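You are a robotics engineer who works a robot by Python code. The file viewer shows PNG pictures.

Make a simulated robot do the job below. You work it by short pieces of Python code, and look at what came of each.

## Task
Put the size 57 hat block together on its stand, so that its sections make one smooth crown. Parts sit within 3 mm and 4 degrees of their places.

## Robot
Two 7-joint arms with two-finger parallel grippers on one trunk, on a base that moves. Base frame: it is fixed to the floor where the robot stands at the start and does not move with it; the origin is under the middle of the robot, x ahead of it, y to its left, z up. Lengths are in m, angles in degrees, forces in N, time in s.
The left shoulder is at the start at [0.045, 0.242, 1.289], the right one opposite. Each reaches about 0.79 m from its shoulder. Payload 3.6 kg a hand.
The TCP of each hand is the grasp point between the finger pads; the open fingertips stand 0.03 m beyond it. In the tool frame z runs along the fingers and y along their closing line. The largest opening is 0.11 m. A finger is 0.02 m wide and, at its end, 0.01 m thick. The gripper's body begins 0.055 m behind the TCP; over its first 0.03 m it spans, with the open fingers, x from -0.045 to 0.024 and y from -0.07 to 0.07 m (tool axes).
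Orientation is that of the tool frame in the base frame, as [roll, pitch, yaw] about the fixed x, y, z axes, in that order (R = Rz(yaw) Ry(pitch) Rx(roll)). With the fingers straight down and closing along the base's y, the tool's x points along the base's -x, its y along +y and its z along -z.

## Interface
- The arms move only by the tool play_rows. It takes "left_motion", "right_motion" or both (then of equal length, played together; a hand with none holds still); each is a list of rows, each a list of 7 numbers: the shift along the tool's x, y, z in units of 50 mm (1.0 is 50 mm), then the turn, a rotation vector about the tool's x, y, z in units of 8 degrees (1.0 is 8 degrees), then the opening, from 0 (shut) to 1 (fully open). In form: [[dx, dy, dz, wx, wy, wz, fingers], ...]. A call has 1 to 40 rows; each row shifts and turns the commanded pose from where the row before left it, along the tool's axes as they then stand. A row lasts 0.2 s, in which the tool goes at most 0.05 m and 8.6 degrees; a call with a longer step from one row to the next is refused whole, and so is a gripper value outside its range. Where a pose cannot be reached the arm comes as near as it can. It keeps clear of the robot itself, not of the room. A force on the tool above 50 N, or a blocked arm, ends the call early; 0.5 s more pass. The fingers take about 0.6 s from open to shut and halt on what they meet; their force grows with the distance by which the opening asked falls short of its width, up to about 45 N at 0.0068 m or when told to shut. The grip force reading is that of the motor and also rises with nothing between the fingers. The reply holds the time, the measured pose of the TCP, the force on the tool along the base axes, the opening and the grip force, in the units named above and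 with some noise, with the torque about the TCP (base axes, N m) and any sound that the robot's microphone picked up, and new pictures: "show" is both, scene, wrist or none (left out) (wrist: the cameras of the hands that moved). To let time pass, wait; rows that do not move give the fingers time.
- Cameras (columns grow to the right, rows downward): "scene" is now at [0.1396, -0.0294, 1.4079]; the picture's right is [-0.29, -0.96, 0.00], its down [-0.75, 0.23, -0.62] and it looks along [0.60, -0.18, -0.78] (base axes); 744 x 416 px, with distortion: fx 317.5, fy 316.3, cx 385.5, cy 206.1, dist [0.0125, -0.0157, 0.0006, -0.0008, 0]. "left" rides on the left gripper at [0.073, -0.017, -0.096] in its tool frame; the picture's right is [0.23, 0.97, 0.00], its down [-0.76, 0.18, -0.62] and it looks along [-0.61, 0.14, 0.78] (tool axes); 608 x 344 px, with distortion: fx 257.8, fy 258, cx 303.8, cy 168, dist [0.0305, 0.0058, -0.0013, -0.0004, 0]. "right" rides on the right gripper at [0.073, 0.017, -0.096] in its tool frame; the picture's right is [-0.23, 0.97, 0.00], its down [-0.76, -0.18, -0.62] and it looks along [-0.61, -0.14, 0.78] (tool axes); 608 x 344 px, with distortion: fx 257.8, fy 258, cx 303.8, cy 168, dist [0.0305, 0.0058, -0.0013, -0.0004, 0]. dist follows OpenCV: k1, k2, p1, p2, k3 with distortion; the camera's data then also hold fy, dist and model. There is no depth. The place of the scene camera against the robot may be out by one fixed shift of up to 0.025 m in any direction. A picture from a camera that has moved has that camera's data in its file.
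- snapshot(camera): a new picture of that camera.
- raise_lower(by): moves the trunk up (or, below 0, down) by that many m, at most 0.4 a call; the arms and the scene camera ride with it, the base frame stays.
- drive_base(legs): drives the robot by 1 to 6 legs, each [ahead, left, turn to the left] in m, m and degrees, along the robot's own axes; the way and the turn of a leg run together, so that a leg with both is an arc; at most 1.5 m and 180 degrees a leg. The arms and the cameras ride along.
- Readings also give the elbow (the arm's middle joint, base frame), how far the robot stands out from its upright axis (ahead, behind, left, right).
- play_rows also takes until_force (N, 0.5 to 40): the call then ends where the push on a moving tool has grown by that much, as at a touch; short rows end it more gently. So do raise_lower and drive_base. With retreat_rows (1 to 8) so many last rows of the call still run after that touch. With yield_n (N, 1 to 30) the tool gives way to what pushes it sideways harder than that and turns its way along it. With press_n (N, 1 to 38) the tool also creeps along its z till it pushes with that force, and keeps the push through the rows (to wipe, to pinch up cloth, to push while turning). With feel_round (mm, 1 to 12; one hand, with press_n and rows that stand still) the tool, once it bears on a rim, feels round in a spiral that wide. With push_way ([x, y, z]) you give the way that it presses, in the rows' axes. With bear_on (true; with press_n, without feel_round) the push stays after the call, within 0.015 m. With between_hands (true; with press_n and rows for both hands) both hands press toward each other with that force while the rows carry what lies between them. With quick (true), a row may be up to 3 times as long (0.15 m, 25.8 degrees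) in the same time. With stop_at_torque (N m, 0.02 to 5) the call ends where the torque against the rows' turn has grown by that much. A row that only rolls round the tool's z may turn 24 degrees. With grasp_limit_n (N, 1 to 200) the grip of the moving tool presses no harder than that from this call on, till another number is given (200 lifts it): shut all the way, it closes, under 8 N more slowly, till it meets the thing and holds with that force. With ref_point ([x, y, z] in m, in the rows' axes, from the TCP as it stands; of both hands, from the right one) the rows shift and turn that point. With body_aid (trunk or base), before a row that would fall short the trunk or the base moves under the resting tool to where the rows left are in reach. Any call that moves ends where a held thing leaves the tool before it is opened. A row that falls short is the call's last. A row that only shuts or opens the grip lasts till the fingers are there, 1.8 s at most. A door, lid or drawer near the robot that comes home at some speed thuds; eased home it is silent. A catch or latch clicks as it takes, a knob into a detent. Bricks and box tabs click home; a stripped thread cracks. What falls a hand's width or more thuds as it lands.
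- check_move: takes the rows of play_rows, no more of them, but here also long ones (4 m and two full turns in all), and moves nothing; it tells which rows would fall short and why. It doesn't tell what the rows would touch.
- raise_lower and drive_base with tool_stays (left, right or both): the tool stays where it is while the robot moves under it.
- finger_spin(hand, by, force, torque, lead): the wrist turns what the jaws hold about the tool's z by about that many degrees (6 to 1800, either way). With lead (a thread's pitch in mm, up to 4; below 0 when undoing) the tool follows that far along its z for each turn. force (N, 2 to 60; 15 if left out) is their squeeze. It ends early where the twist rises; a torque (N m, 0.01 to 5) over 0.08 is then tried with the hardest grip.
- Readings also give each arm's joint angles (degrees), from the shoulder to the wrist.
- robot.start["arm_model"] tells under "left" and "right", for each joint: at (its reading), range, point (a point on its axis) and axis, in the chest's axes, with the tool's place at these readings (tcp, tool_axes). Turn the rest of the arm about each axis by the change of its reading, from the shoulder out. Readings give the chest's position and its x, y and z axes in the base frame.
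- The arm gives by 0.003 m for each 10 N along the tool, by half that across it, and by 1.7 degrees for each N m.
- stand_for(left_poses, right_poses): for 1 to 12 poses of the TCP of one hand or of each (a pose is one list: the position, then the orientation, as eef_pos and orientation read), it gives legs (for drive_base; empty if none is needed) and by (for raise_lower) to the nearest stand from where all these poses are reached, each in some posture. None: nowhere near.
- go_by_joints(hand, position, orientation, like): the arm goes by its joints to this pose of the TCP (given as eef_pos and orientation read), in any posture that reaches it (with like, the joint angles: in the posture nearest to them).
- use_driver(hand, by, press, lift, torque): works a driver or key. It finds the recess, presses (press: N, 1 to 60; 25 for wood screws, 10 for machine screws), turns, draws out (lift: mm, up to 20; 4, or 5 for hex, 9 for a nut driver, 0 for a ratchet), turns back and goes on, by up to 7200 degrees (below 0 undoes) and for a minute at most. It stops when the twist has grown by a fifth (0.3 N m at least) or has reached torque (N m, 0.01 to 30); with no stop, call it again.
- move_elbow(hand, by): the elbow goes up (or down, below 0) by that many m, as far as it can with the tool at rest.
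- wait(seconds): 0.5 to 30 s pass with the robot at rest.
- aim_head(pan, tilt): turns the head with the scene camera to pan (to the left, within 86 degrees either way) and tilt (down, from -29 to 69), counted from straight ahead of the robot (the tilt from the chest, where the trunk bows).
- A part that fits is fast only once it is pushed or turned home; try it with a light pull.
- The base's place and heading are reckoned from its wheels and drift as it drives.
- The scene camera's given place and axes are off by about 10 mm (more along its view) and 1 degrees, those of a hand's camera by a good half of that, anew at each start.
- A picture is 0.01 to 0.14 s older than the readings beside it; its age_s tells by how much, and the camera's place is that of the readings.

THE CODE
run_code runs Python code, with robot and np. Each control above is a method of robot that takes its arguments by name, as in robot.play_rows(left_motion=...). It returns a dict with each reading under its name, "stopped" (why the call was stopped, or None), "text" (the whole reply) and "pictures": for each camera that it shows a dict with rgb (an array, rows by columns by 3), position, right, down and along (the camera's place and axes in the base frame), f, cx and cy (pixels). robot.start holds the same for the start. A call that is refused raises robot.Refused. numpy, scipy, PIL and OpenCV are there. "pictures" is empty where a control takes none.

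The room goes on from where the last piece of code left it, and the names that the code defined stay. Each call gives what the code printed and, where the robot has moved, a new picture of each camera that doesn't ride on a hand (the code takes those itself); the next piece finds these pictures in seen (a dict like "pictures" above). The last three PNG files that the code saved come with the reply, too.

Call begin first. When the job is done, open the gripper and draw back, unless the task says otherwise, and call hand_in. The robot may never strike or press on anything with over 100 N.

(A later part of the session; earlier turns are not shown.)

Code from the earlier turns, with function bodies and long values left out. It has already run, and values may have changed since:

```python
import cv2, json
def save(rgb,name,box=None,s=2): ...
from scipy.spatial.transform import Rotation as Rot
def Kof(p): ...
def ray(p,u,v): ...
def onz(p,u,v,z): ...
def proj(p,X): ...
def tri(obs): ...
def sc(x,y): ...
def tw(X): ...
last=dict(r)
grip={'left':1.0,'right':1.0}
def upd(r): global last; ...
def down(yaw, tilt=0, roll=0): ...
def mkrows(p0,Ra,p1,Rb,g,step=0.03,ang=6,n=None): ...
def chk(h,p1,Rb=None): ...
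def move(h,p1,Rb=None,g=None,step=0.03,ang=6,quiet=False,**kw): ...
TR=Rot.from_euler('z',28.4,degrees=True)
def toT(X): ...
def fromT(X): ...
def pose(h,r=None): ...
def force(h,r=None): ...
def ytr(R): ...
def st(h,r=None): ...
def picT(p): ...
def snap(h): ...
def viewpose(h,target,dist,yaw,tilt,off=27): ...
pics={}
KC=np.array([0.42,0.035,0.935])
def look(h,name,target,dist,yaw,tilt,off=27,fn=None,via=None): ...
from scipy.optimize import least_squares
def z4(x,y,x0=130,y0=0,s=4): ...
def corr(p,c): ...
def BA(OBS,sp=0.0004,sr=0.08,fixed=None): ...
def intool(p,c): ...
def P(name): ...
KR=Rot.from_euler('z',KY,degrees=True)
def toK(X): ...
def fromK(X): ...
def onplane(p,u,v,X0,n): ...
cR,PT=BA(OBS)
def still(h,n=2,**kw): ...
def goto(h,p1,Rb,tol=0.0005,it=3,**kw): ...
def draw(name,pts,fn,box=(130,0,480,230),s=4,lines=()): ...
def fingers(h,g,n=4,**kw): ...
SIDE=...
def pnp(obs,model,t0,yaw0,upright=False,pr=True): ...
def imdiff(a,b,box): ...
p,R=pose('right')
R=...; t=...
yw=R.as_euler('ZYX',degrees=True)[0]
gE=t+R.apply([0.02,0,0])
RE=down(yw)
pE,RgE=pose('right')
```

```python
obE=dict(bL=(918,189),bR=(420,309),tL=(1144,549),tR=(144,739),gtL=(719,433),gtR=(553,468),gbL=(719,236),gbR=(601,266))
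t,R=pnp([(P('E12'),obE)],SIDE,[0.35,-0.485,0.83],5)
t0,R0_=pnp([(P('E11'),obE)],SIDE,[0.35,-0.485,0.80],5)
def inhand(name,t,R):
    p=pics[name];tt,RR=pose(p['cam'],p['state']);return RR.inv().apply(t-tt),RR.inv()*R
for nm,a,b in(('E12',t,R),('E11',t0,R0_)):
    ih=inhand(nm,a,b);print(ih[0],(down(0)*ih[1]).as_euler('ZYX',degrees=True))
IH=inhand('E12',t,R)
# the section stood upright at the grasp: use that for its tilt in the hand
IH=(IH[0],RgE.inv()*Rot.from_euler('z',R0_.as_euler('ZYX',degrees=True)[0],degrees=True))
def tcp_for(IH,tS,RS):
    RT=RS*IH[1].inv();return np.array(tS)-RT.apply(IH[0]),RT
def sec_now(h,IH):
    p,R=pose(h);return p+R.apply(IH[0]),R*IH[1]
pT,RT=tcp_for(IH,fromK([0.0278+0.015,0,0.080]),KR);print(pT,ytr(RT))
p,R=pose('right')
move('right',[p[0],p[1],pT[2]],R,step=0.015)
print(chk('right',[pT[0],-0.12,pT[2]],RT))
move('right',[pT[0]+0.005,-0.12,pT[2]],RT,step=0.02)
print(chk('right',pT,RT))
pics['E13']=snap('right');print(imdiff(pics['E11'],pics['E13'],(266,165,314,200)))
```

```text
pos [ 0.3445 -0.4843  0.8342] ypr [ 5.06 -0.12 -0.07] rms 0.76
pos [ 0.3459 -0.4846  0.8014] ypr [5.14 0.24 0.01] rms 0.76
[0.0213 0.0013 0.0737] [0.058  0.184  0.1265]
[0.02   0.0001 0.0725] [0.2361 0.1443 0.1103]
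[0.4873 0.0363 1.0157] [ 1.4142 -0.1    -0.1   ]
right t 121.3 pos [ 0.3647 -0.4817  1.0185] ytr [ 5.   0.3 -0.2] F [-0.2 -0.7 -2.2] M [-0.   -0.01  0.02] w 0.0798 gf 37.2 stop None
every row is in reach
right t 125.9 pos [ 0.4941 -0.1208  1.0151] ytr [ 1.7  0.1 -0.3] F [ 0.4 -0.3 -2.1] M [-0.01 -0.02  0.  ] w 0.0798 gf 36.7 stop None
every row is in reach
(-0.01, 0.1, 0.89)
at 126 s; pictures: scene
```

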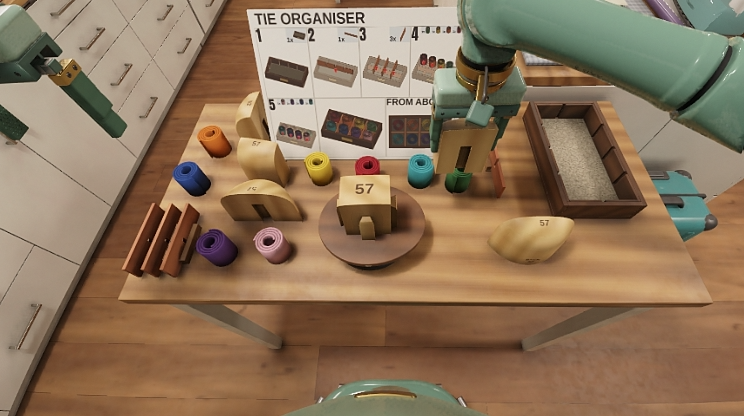

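```python
def settle(h,s=1.0): upd(robot.wait(seconds=s));st(h)
move('right',pT,RT,step=0.02)
for i in range(4):
    settle('right',0.5)
    q=snap('right');print(intool(q,np.zeros(6))['position'])
pics['F1']=q
draw('F1',[PT[n] for n in('tNL','tNR','tFL','tFR')],'a.png')
```

```text
right t 128.1 pos [0.4871 0.0357 1.015 ] ytr [ 1.2 -0.3 -0. ] F [ 0.1  0.5 -1.5] M [ 0.02 -0.   -0.01] w 0.0798 gf 36.2 stop None
right t 128.6 pos [0.4871 0.0359 1.0149] ytr [ 1.2 -0.3 -0. ] F [-0.3 -0.2 -1.9] M [-0.02 -0.01 -0.01] w 0.0798 gf 37.1 stop None
[ 0.0746  0.0179 -0.0959]
right t 129.1 pos [0.4871 0.0359 1.0149] ytr [ 1.2 -0.3 -0. ] F [-0.1  0.7 -2. ] M [-0.01  0.03 -0.01] w 0.0798 gf 36.9 stop None
[ 0.0746  0.018  -0.0959]
right t 129.6 pos [0.4871 0.0359 1.0149] ytr [ 1.2 -0.3 -0. ] F [-0.3  0.4 -1.3] M [0.01 0.04 0.  ] w 0.0798 gf 36.6 stop None
[ 0.0746  0.018  -0.0959]
right t 130.1 pos [0.4871 0.0359 1.0149] ytr [ 1.2 -0.3 -0. ] F [-0.6  0.3 -1.4] M [-0.01  0.   -0.02] w 0.0798 gf 36.9 stop None
[ 0.0746  0.018  -0.0959]
at 130 s; pictures: scene, a.png
```

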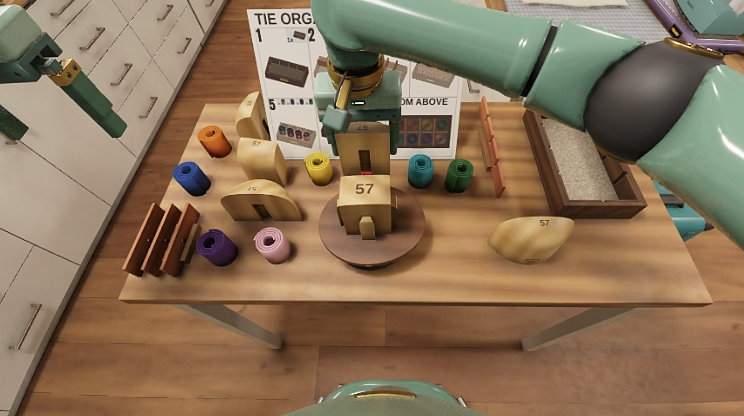

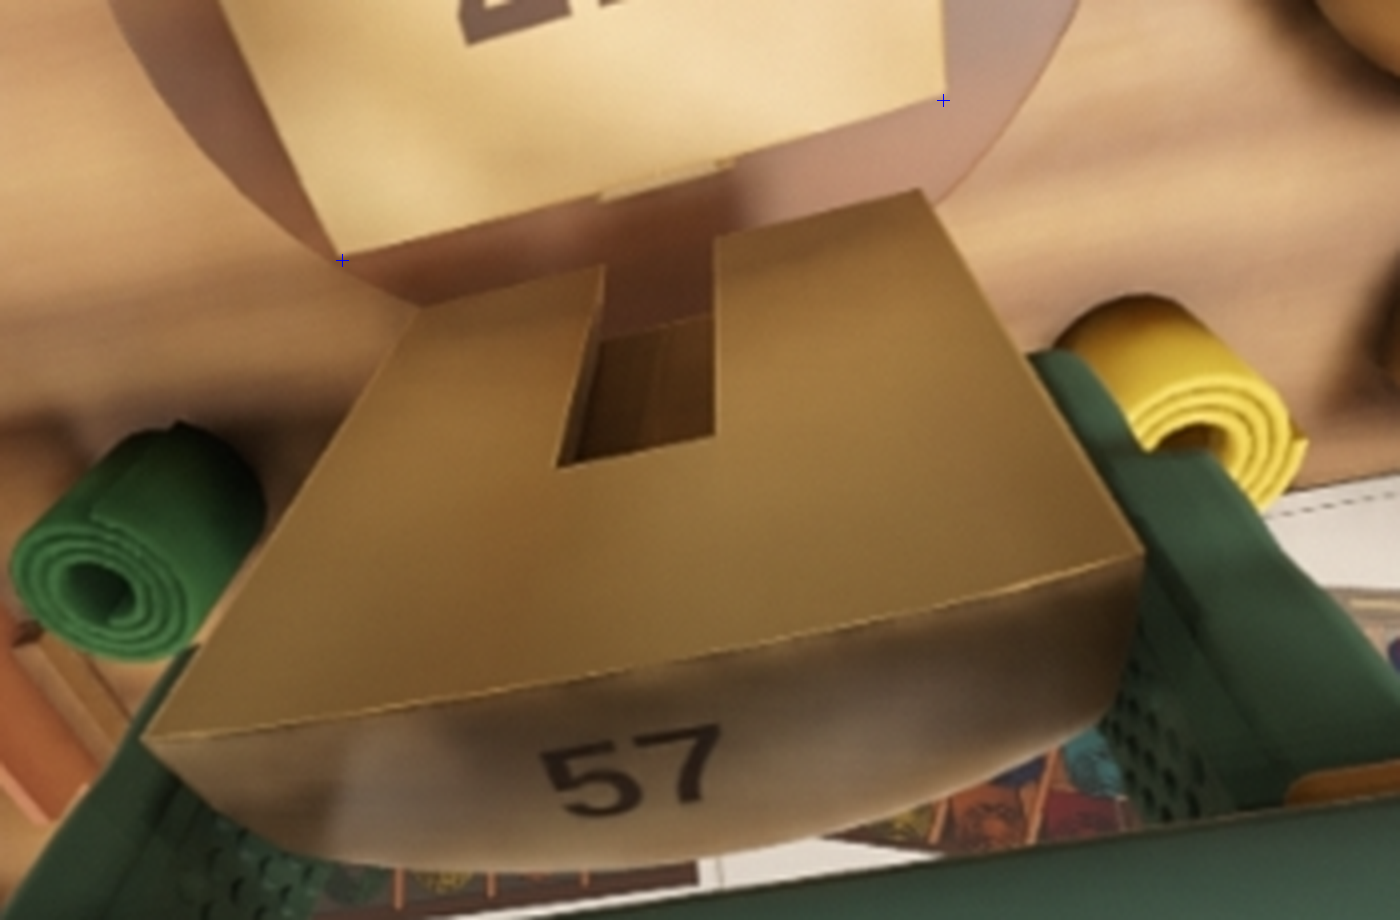

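```python
sets=[('E4',dict(bL=(857,74),bR=(511,165),tL=(933,198),tR=(411,325),gtL=(716,187),gtR=(623,212))),
('E6',dict(bL=(916,175),bR=(423,297),tL=(1126,515),tR=(163,704),gtL=(717,411),gtR=(557,447),gbL=(717,224),gbR=(602,252))),
('E10',dict(bL=(886,110),bR=(442,213),tL=(1031,329),tR=(245,488),gtL=(706,281),gtR=(572,309),gbL=(707,152),gbR=(606,176))),('E11',obE)]
def mk(x):
    wb,wt,hL,hR,gw,gh=x
    return dict(bL=[0,wb/2,0],bR=[0,-wb/2,0],tL=[0,wt/2,hL],tR=[0,-wt/2,hR],gtL=[0,gw/2,gh],gtR=[0,-gw/2,gh],gbL=[0,gw/2,0],gbR=[0,-gw/2,0])
def f(x):
    M=mk(x[:6]);o=[[(x[0]-0.0796)*2000]]
    for i,(nm,ob) in enumerate(sets):
        y=x[6+4*i:10+4*i];R=Rot.from_euler('z',y[3])
        o.append((proj(P(nm),R.apply([M[n] for n in ob])+y[:3])-np.array([z4(*v) for v in ob.values()])).ravel())
    return np.concatenate(o)
s=least_squares(f,np.r_[.08,.08,.1015,.1015,.017,.067,[0.35,-0.485,0.8,0.1]*4],x_scale=0.001)
print(s.x[:6]*1000,s.x[6:].reshape(-1,4),np.sqrt((s.fun**2).mean()))
SIDE=mk(s.x[:6])
t,R=pnp([(P('F1'),obE)],SIDE,[0.466,0.036,0.94],1.6)
print('in key',toK(t)*1000)
for xy,z in [((341,257),.9647),((945,95),.9635),((602,202),.9285),((734,166),.9285)]: print(toK(onz(P('F1'),*z4(*xy),z))*1000)
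```

```text
[ 79.6     79.4951 102.1663 102.7522  17.8204  67.8606] [[ 0.352  -0.4854  0.7981  0.1088]
 [ 0.351  -0.4844  0.7992  0.1045]
 [ 0.347  -0.4845  0.7998  0.0803]
 [ 0.3461 -0.4845  0.8008  0.0869]] 0.3610716010763038
pos [0.4657 0.036  0.9413] ypr [ 1.14  0.24 -0.1 ] rms 0.35
in key [42.6156 -0.8884 79.2639]
[ 27.3006 -39.729  102.7   ]
[ 27.4136  40.2156 101.5   ]
[36.445  -9.3765 66.5   ]
[36.2997 12.5016 66.5   ]
at 130 s; pictures: none, as the robot has not moved
```

```python
def rel(h,d,dR=None,step=0.001,n=None,**kw):
    # relative step in the working frame, dR a Rot in the working frame about the TCP
    p,R=pose(h);rows=mkrows(p,R,p+np.array(d,float),R if dR is None else dR*R,grip[h],step,1.0,n)
    for i in range(0,len(rows),40):
        r=upd(robot.play_rows(**{h+'_motion':rows[i:i+40]},**kw))
        if r['stopped']: break
    st(h);return r
def mf(h): return TR.inv().apply(last[h+'_mean force']).round(2)
def secE(nm='F'):
    pics[nm]=snap('right');t,R=pnp([(P(nm),obE)],SIDE,[0.466,0.036,0.94],1.6,pr=False)
    print('sec in key',(toK(t)*1000).round(1),(KR.inv()*R).as_euler('ZYX',degrees=True).round(2),imdiff(pics['F1'],pics[nm],(260,100,320,125)))
rel('right',KR.apply([-0.011,0.0011,-0.005]),Rot.from_euler('z',0.45,degrees=True),step=0.002)
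settle('right',0.6);print(mf('right'));secE()
rel('right',KR.apply([-0.007,0,0]),step=0.0005,until_force=2)
settle('right',0.6);print(mf('right'));secE('F2')
draw('F2',[PT[n] for n in('tNL','tNR','tFL','tFR')],'a.png')
```

```text
right t 131.8 pos [0.4759 0.0378 1.0087] ytr [ 1.2 -0.3 -0. ] F [-0.3  0.4 -1.7] M [ 0.01 -0.   -0.01] w 0.0798 gf 36.6 stop None
right t 132.4 pos [0.4765 0.038  1.0085] ytr [ 1.6 -0.4 -0.1] F [ 0.2 -0.5 -1.4] M [ 0.   -0.01  0.05] w 0.0798 gf 36.6 stop None
[ 0.13 -0.06 -1.82]
sec in key [33.5 -0.2 74.3] [-0.07  0.21 -0.16] (-0.04, -0.06, 1.0)
right t 135.4 pos [0.4705 0.0388 1.0112] ytr [ 1.8 -0.2 -0.1] F [ 1.4 -1.3 -2.1] M [ 0.   -0.1   0.03] w 0.0798 gf 36.8 stop stopped in row 12 (right hand): the force on the tool changed by as much as was asked; the commanded pose now lies on the row's line, as far along as the tool got
right t 136.0 pos [0.4705 0.0388 1.0112] ytr [ 1.8 -0.2 -0.1] F [ 1.3  0.3 -1.9] M [-0.03 -0.08  0.04] w 0.0798 gf 36.3 stop None
[ 1.37 -0.25 -1.54]
sec in key [28.5  0.5 75.2] [ 0.13  0.1  -0.18] (-0.07, -0.1, 1.0)
at 136 s; pictures: scene, a.png
```

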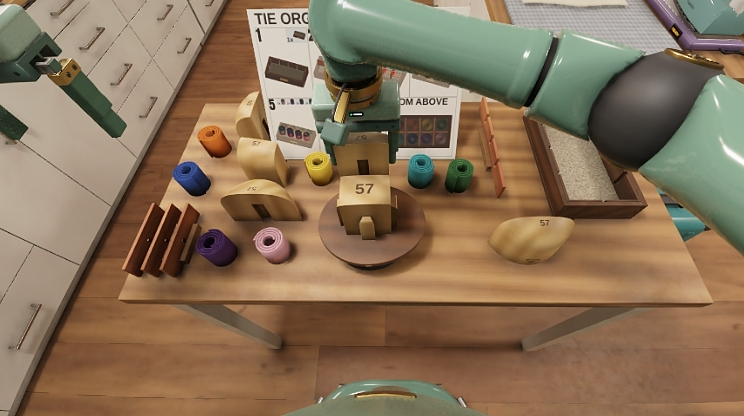

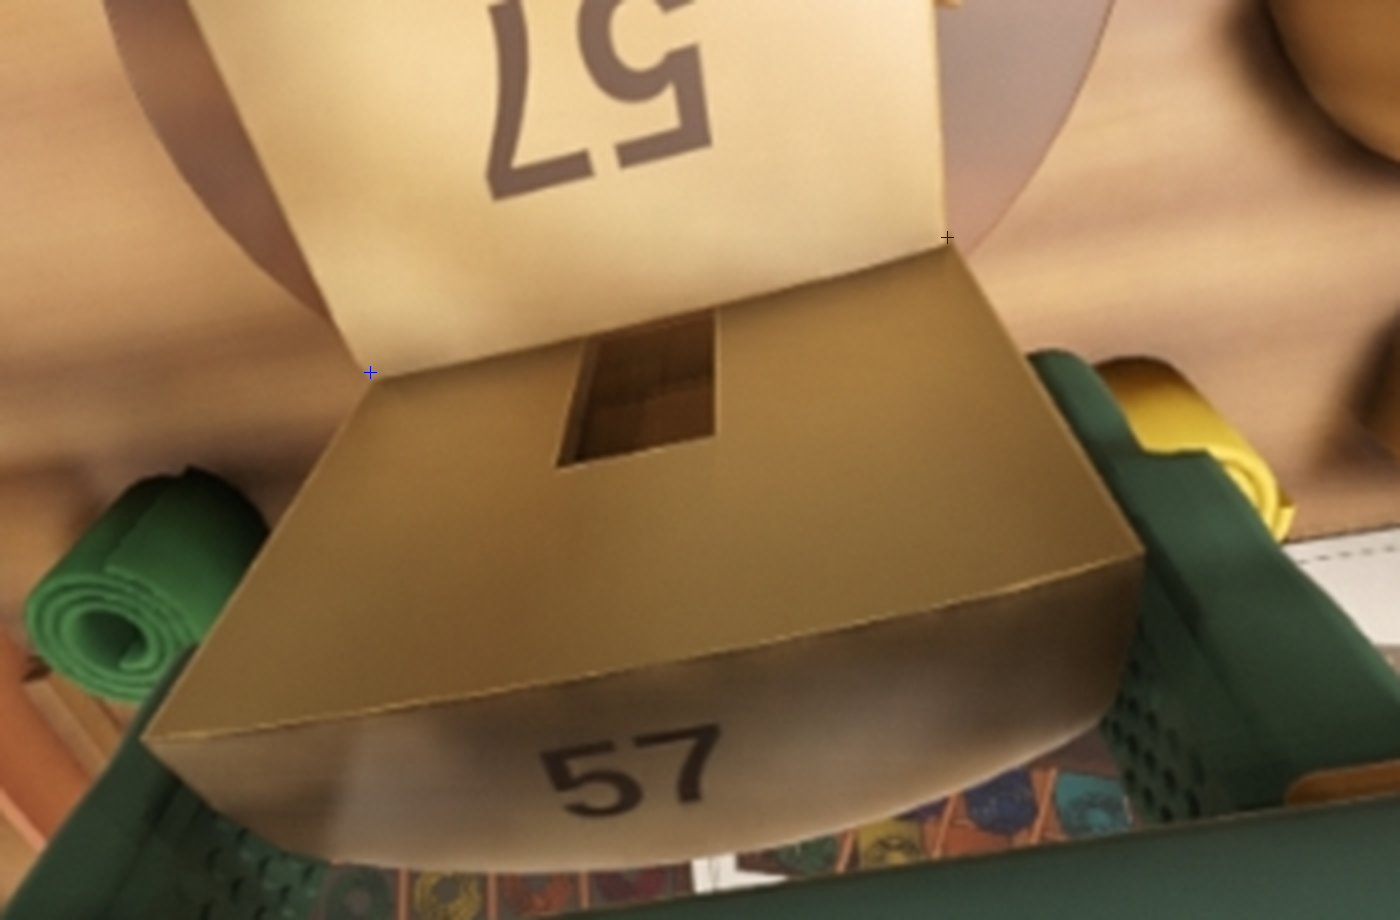

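```python
rel('right',[0,0,-0.02],step=0.001,until_force=5)
settle('right',0.6);print(mf('right'));secE('F3')
draw('F3',[PT[n] for n in('tNL','tNR','tFL','tFR')],'a.png')
```

```text
right t 140.4 pos [0.4715 0.038  0.9904] ytr [ 1.8 -0.2 -0.1] F [ 2.2 -0.8 -0.6] M [-0.06 -0.11  0.03] w 0.0798 gf 36.6 stop None
right t 141.0 pos [0.4716 0.0381 0.9904] ytr [ 1.8 -0.2 -0.1] F [ 1.8 -1.  -0.7] M [-0.03 -0.11  0.05] w 0.0798 gf 36.6 stop None
[ 1.51 -0.77 -1.14]
sec in key [28.2 -0.2 53.6] [ 0.03  0.19 -0.2 ] (0.05, -0.05, 0.95)
at 141 s; pictures: scene, a.png
```

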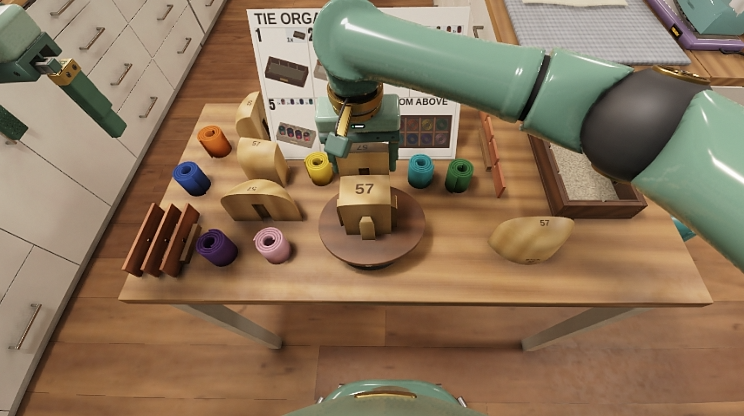

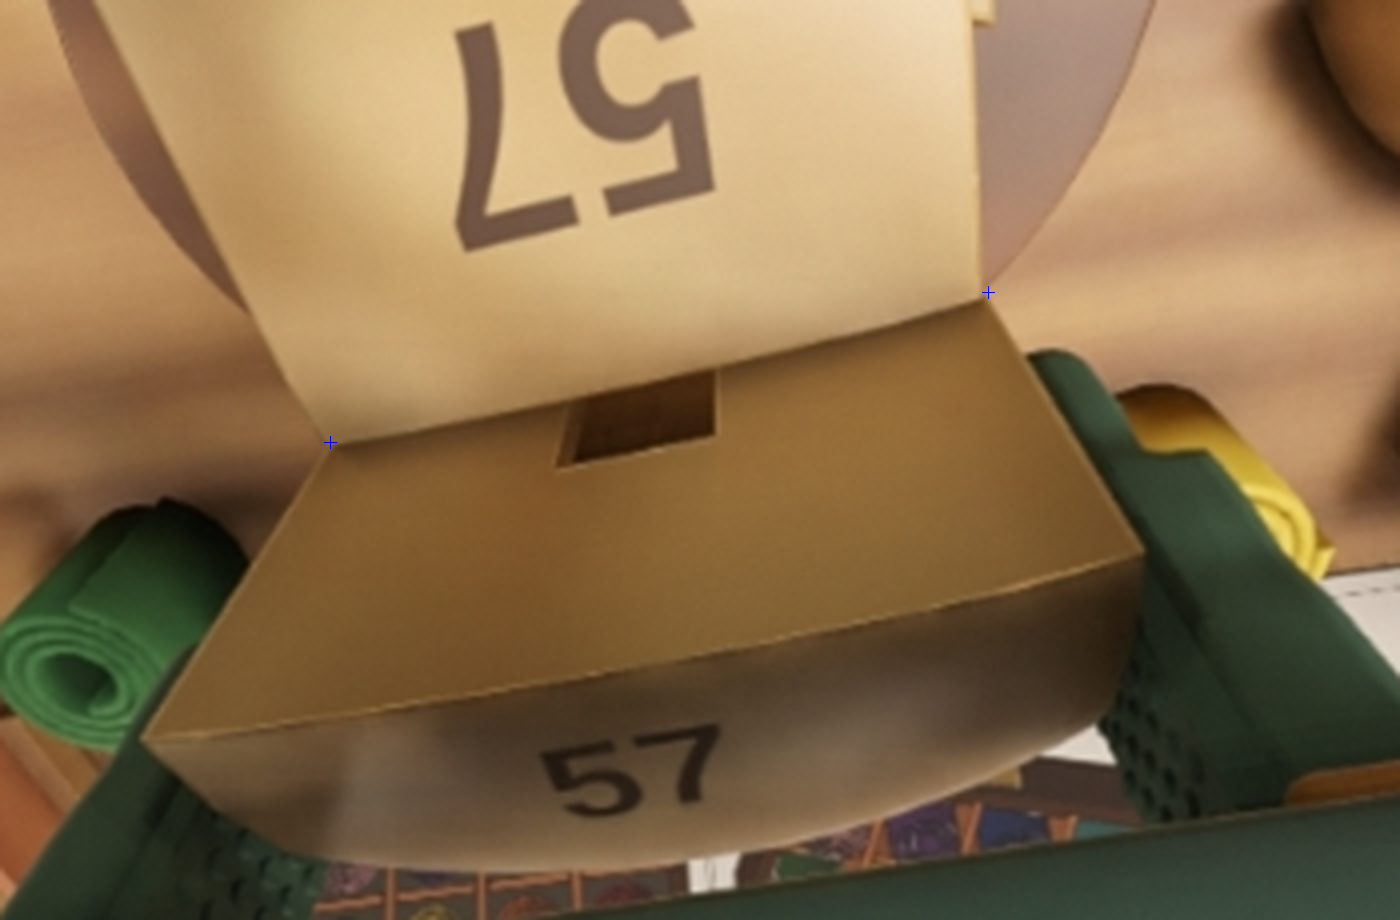

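```python
rel('right',[0,0,-0.028],step=0.002,until_force=6)
settle('right',0.6);print(mf('right'));secE('F4')
if not last['stopped']:
    rel('right',[0,0,-0.03],step=0.001,until_force=6)
    settle('right',0.6);print(mf('right'));secE('F4')
draw('F4',[PT[n] for n in('tNL','tNR','tFL','tFR')],'a.png')
```

```text
right t 144.4 pos [0.4717 0.0377 0.961 ] ytr [ 1.8 -0.1 -0.1] F [ 1.8  0.6 -0.4] M [-0.01 -0.13  0.05] w 0.0798 gf 36.6 stop None
right t 145.0 pos [0.4717 0.0377 0.9609] ytr [ 1.8 -0.1 -0.1] F [ 2.2  0.4 -1.4] M [ 0.01 -0.09  0.04] w 0.0798 gf 36.5 stop None
[ 2.17 -0.51 -1.27]
sec in key [28.7  0.  25.7] [ 0.05  0.09 -0.27] (8.97, 25.0, 0.53)
right t 151.3 pos [0.4706 0.0366 0.9362] ytr [ 1.8 -0.1 -0.1] F [ 1.5 -1.8 -0.7] M [ 0.01 -0.1   0.06] w 0.0798 gf 36.9 stop stopped in row 29 (right hand): the force on the tool changed by as much as was asked; the commanded pose now lies on the row's line, as far along as the tool got
right t 151.9 pos [0.4706 0.0366 0.9362] ytr [ 1.8 -0.1 -0.1] F [ 2.3 -0.2 -1.2] M [-0.   -0.13  0.09] w 0.0798 gf 36.9 stop None
[ 1.6  -1.   -1.38]
sec in key [27.9 -0.7  0.9] [ 0.02 -0.01 -0.22] (-1.14, -3.04, 0.79)
at 152 s; pictures: scene, a.png
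```

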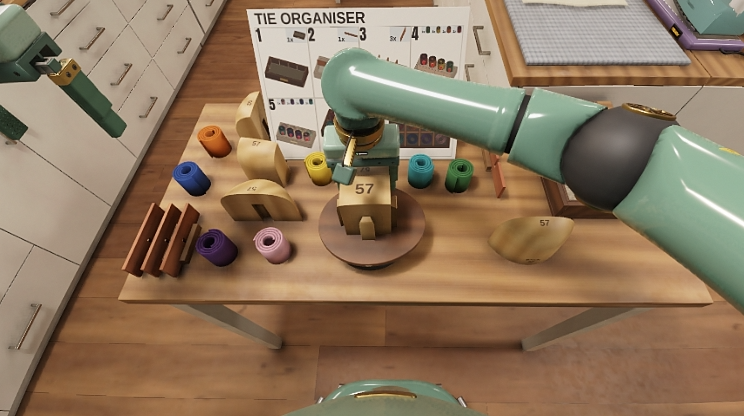

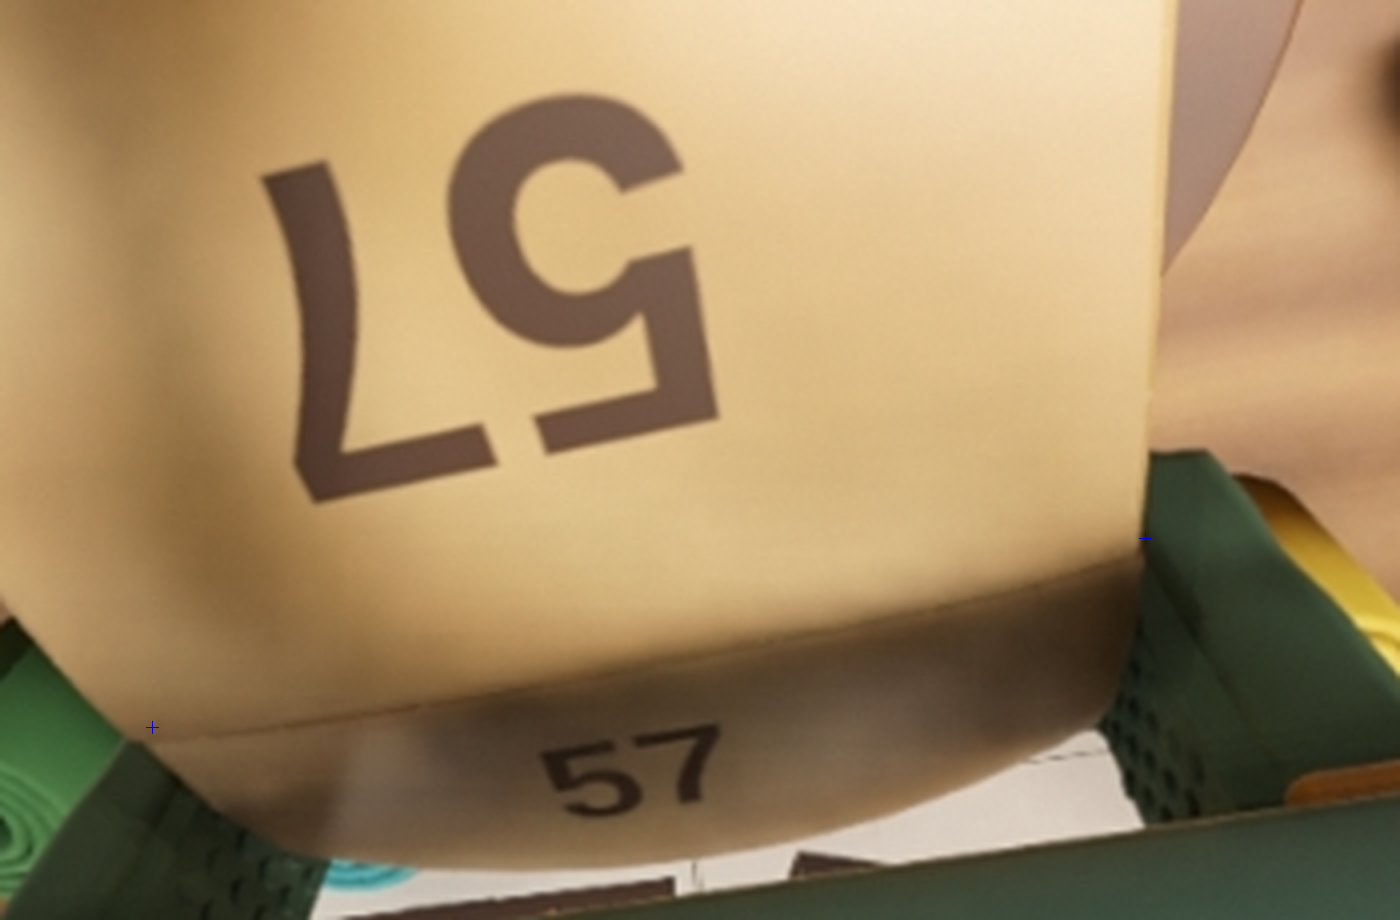

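```python
fingers('right',0.77,3);fingers('right',1.0,3)
rel('right',[0,0,0.10],step=0.015)
settle('right',0.5)
pics['F5']=snap('right');draw('F5',[PT[n] for n in('tNL','tNR','tFL','tFR')],'a.png')
move('right',[0.42,-0.2,1.08],down(30,0))
move('right',[0.38,-0.32,1.10],down(30,0))
```

```text
right t 153.5 pos [0.4708 0.0384 0.9354] ytr [ 1.4 -0.5 -0.1] F [ 0.3 -0.4 -0.1] M [0.01 0.02 0.01] w 0.0846 gf 0.1 stop None
right t 154.9 pos [0.472  0.0378 0.9358] ytr [ 1.4 -0.5 -0.1] F [ 0.2 -0.8 -0.3] M [-0.01  0.02  0.02] w 0.1095 gf 0.0 stop None
right t 156.8 pos [0.4696 0.0379 1.0373] ytr [ 1.4 -0.5 -0.1] F [-0.2  0.5 -0.4] M [0.02 0.02 0.01] w 0.1095 gf 0.0 stop None
right t 157.3 pos [0.4699 0.0379 1.0372] ytr [ 1.4 -0.5 -0.1] F [0.1 0.4 0.2] M [-0.01 -0.   -0.01] w 0.1095 gf 0.0 stop None
right t 159.5 pos [ 0.4207 -0.2005  1.078 ] ytr [30.2  0.4  0.2] F [-0.4  0.1  0. ] M [ 0.01  0.   -0.01] w 0.1095 gf 0.1 stop None
right t 160.9 pos [ 0.3796 -0.3181  1.1005] ytr [29.9 -0.1  0. ] F [ 0.3 -0.7  0. ] M [ 0.01 -0.    0.02] w 0.1095 gf 0.1 stop None
at 161 s; pictures: scene, a.png
```

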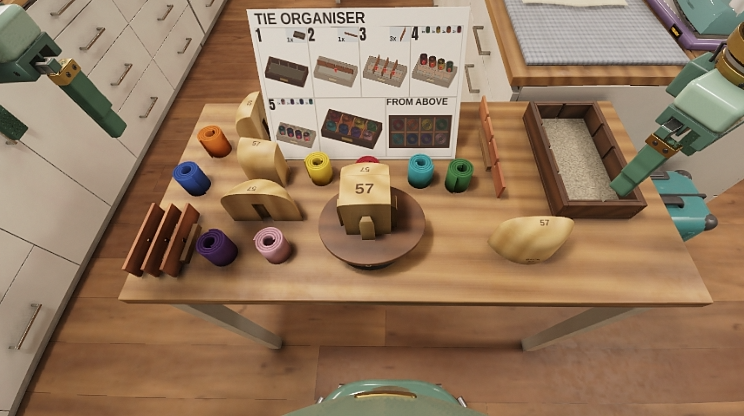

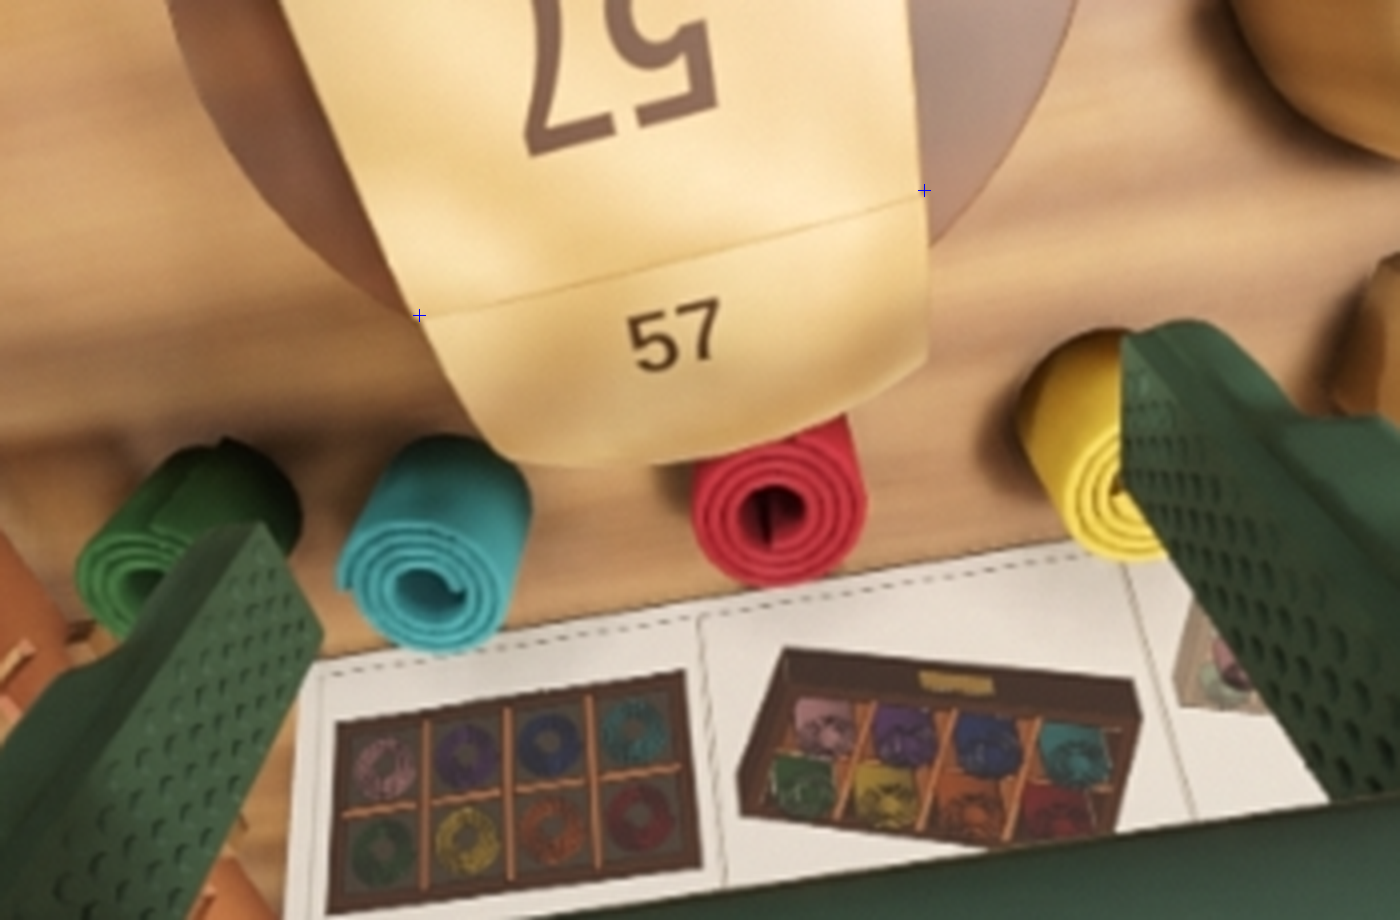

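```python
move('left',[0.38,0.18,1.07],down(-20,5))
look('left','LK1',KC,0.22,-10,8,fn='a.png')
look('left','LK2',KC,0.22,-70,8,fn='b.png')
look('left','LK3',KC,0.22,-120,5,fn='c.png')
```

```text
left t 162.8 pos [0.3775 0.1805 1.0693] ytr [-19.9   4.9   0. ] F [-0.1 -0.5 -0.2] M [0.02 0.04 0.01] w 0.1099 gf 0.1 stop None
left t 164.4 pos [0.3806 0.0419 1.0288] ytr [-10.    8.1   0. ] F [-0.1  0.9 -0.3] M [-0.03 -0.01  0.02] w 0.1099 gf 0.1 stop None
left t 167.5 pos [0.4067 0.0731 1.0308] ytr [-70.    8.1   0.1] F [-0.4  1.1  0.5] M [ 0.03 -0.01 -0.01] w 0.1099 gf 0.1 stop None
left t 170.3 pos [0.4388 0.0657 1.0318] ytr [-119.7    5.    -0.1] F [-0.4 -0.3  0.8] M [ 0.03 -0.04 -0.01] w 0.1099 gf 0.1 stop None
at 171 s; pictures: scene, a.png, b.png, c.png
```

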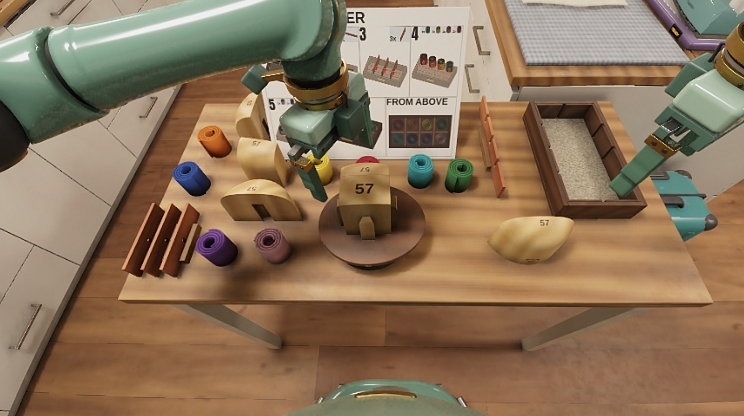

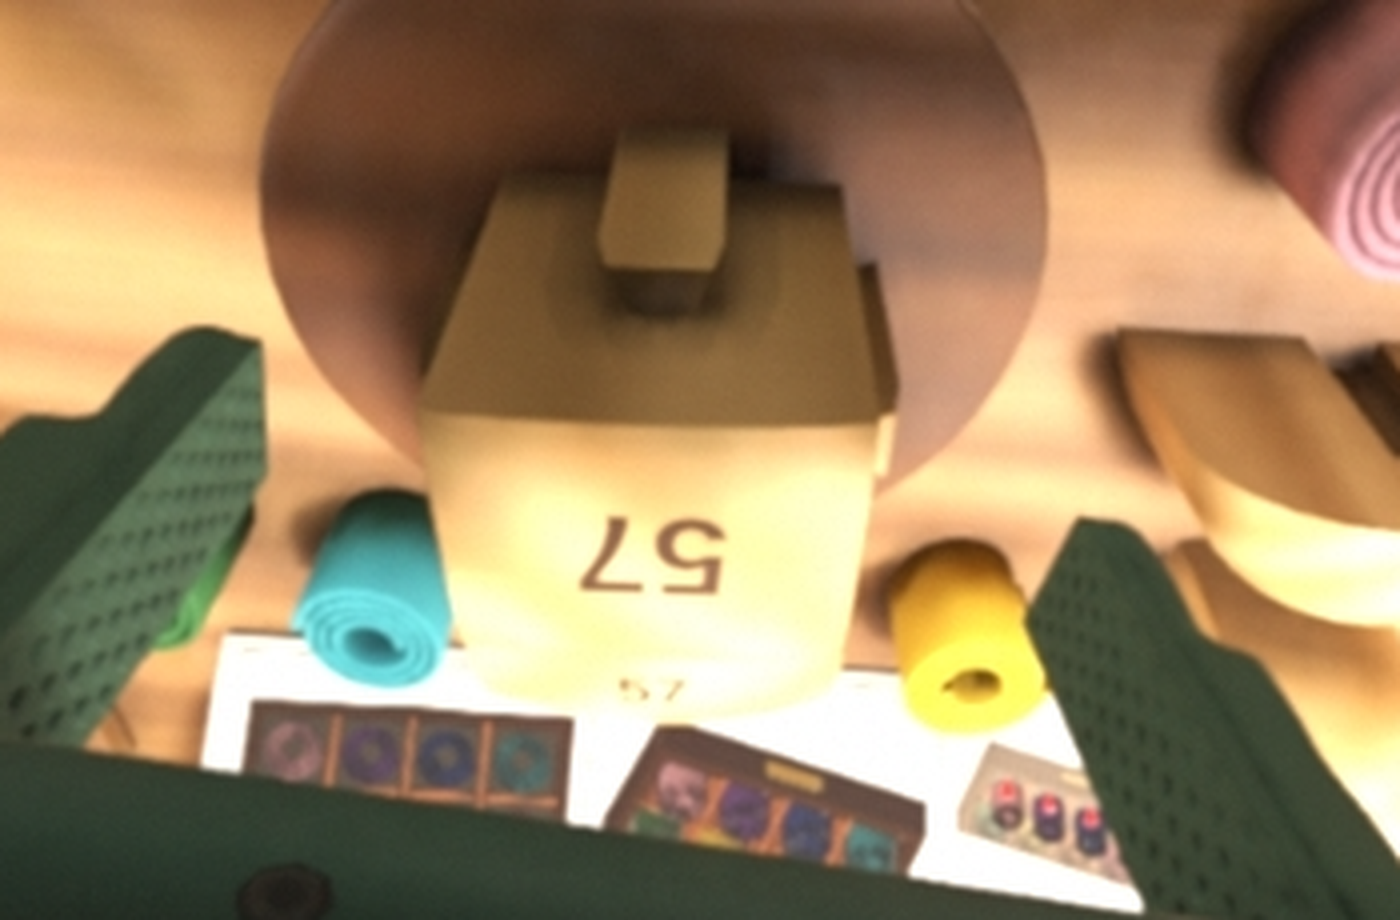

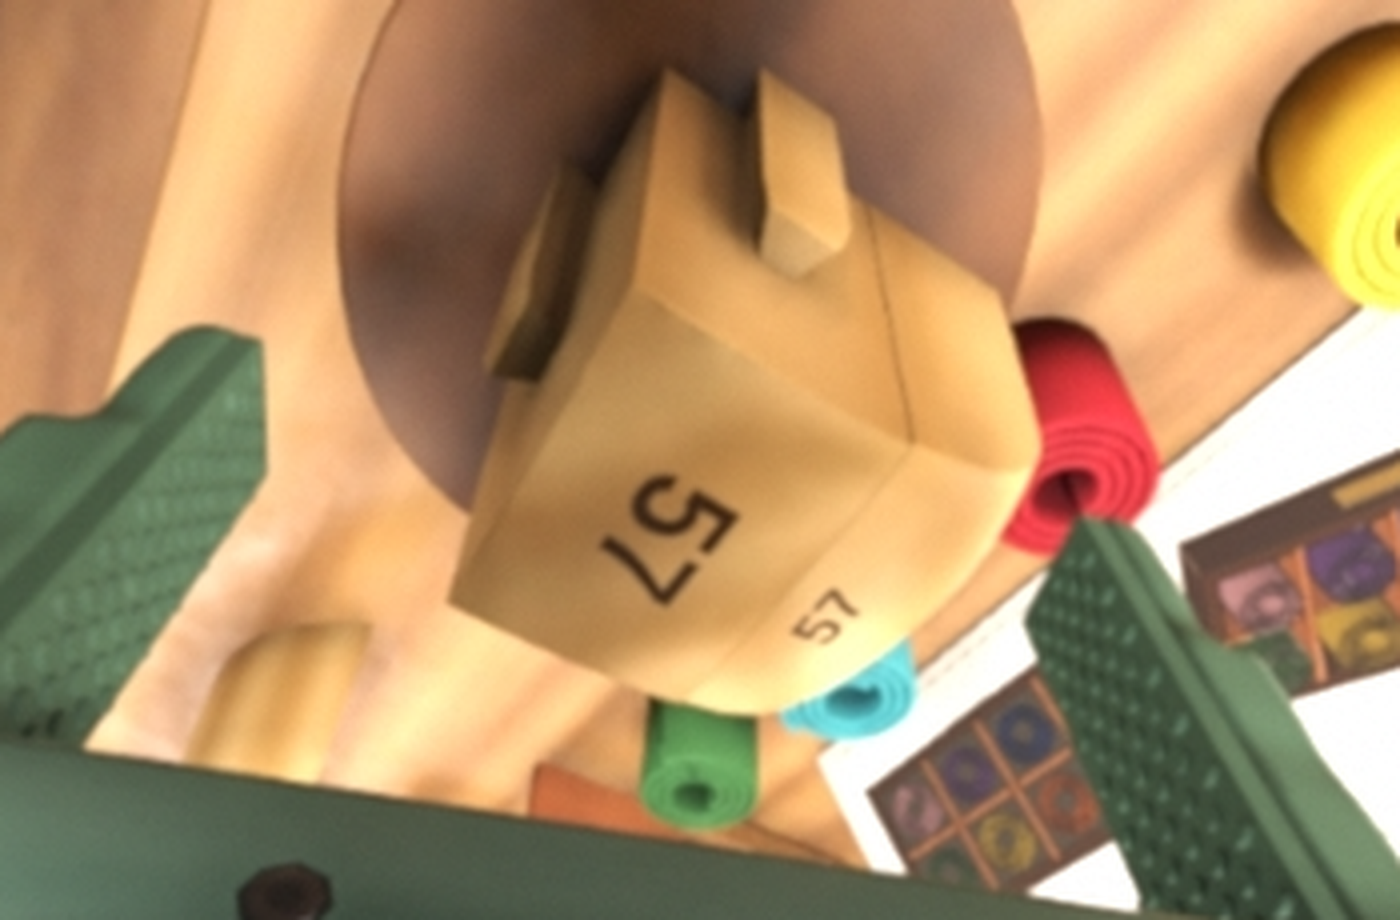

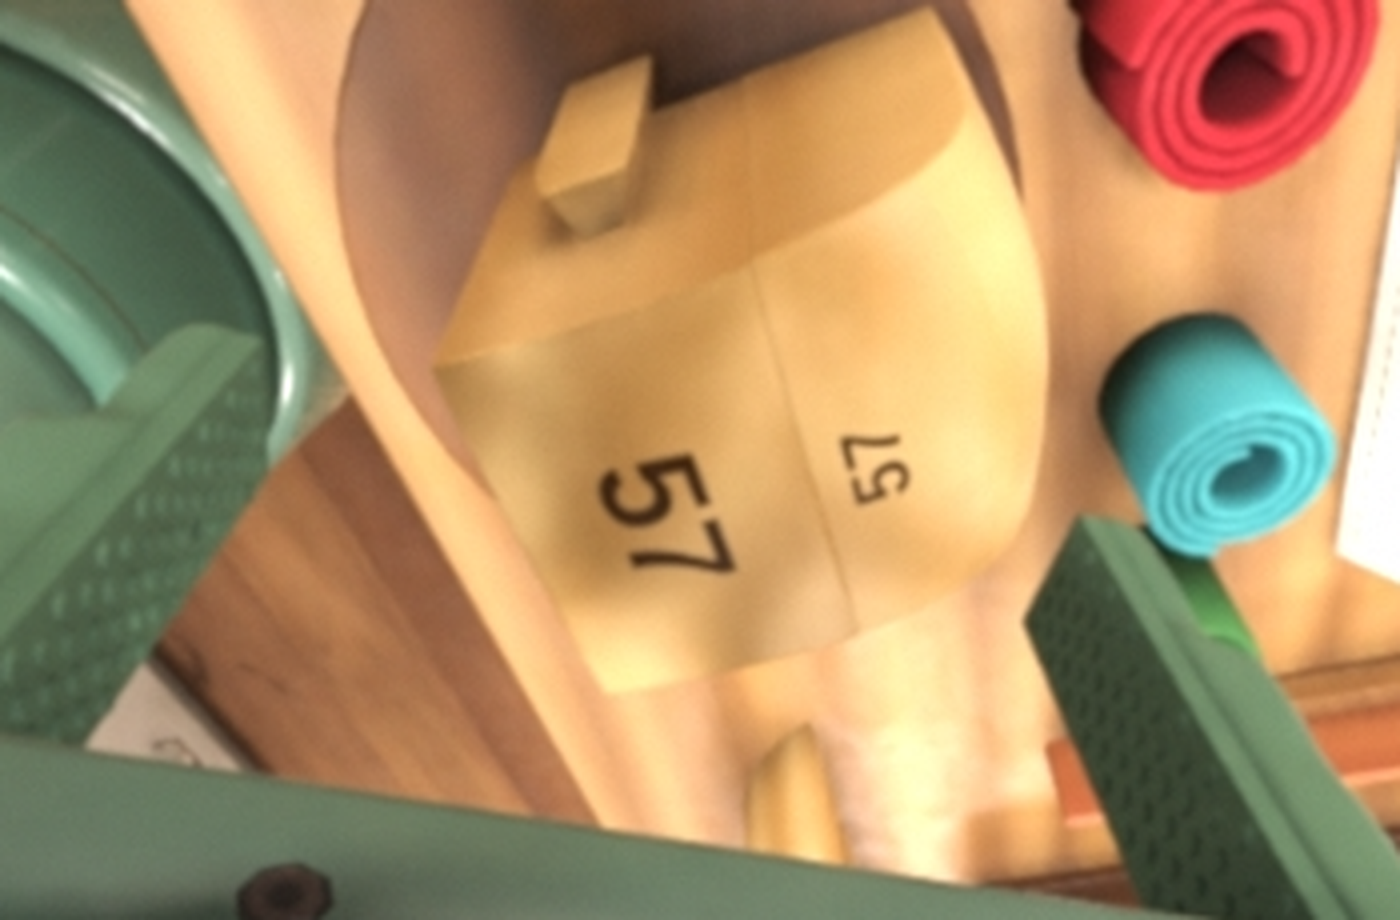

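```python
move('left',[0.44,0.22,1.04],down(-50,5))
print(viewpose('left',[0.465,0.285,0.85],0.25,0,12)[0],viewpose('left',[0.55,0.28,0.85],0.26,-75,3)[0],viewpose('left',[0.575,0.275,0.85],0.26,5,-3)[0])
look('left','LC1',[0.465,0.285,0.85],0.25,0,12,fn='a.png')
look('left','LB1',[0.55,0.28,0.85],0.26,-75,3,fn='b.png')
look('left','LB2',[0.57,0.275,0.85],0.26,15,-3,fn='c.png')
```

```text
left t 173.6 pos [0.4404 0.2218 1.0405] ytr [-50.    5.3   0.3] F [ 0.5 -0.4 -0.5] M [ 0.01 -0.02  0.  ] w 0.1099 gf 0.0 stop None
[0.3994 0.285  0.9651] [0.5366 0.33   0.9826] [0.5375 0.2718 0.9873]
left t 175.8 pos [0.4001 0.2858 0.9667] ytr [-0.1 11.7 -0.3] F [-0.2 -0.2  0.3] M [0.03 0.01 0.03] w 0.1099 gf 0.0 stop None
left t 179.5 pos [0.537  0.329  0.9823] ytr [-74.8   2.7  -0.2] F [ 0.9  0.1 -0.5] M [-0.03 -0.03 -0.02] w 0.1099 gf 0.1 stop None
left t 183.5 pos [0.534  0.2654 0.988 ] ytr [15.  -2.9 -0.1] F [-0.7 -0.4 -0.2] M [ 0.01  0.02 -0.02] w 0.1099 gf 0.1 stop None
at 184 s; pictures: scene, a.png, b.png, c.png
```

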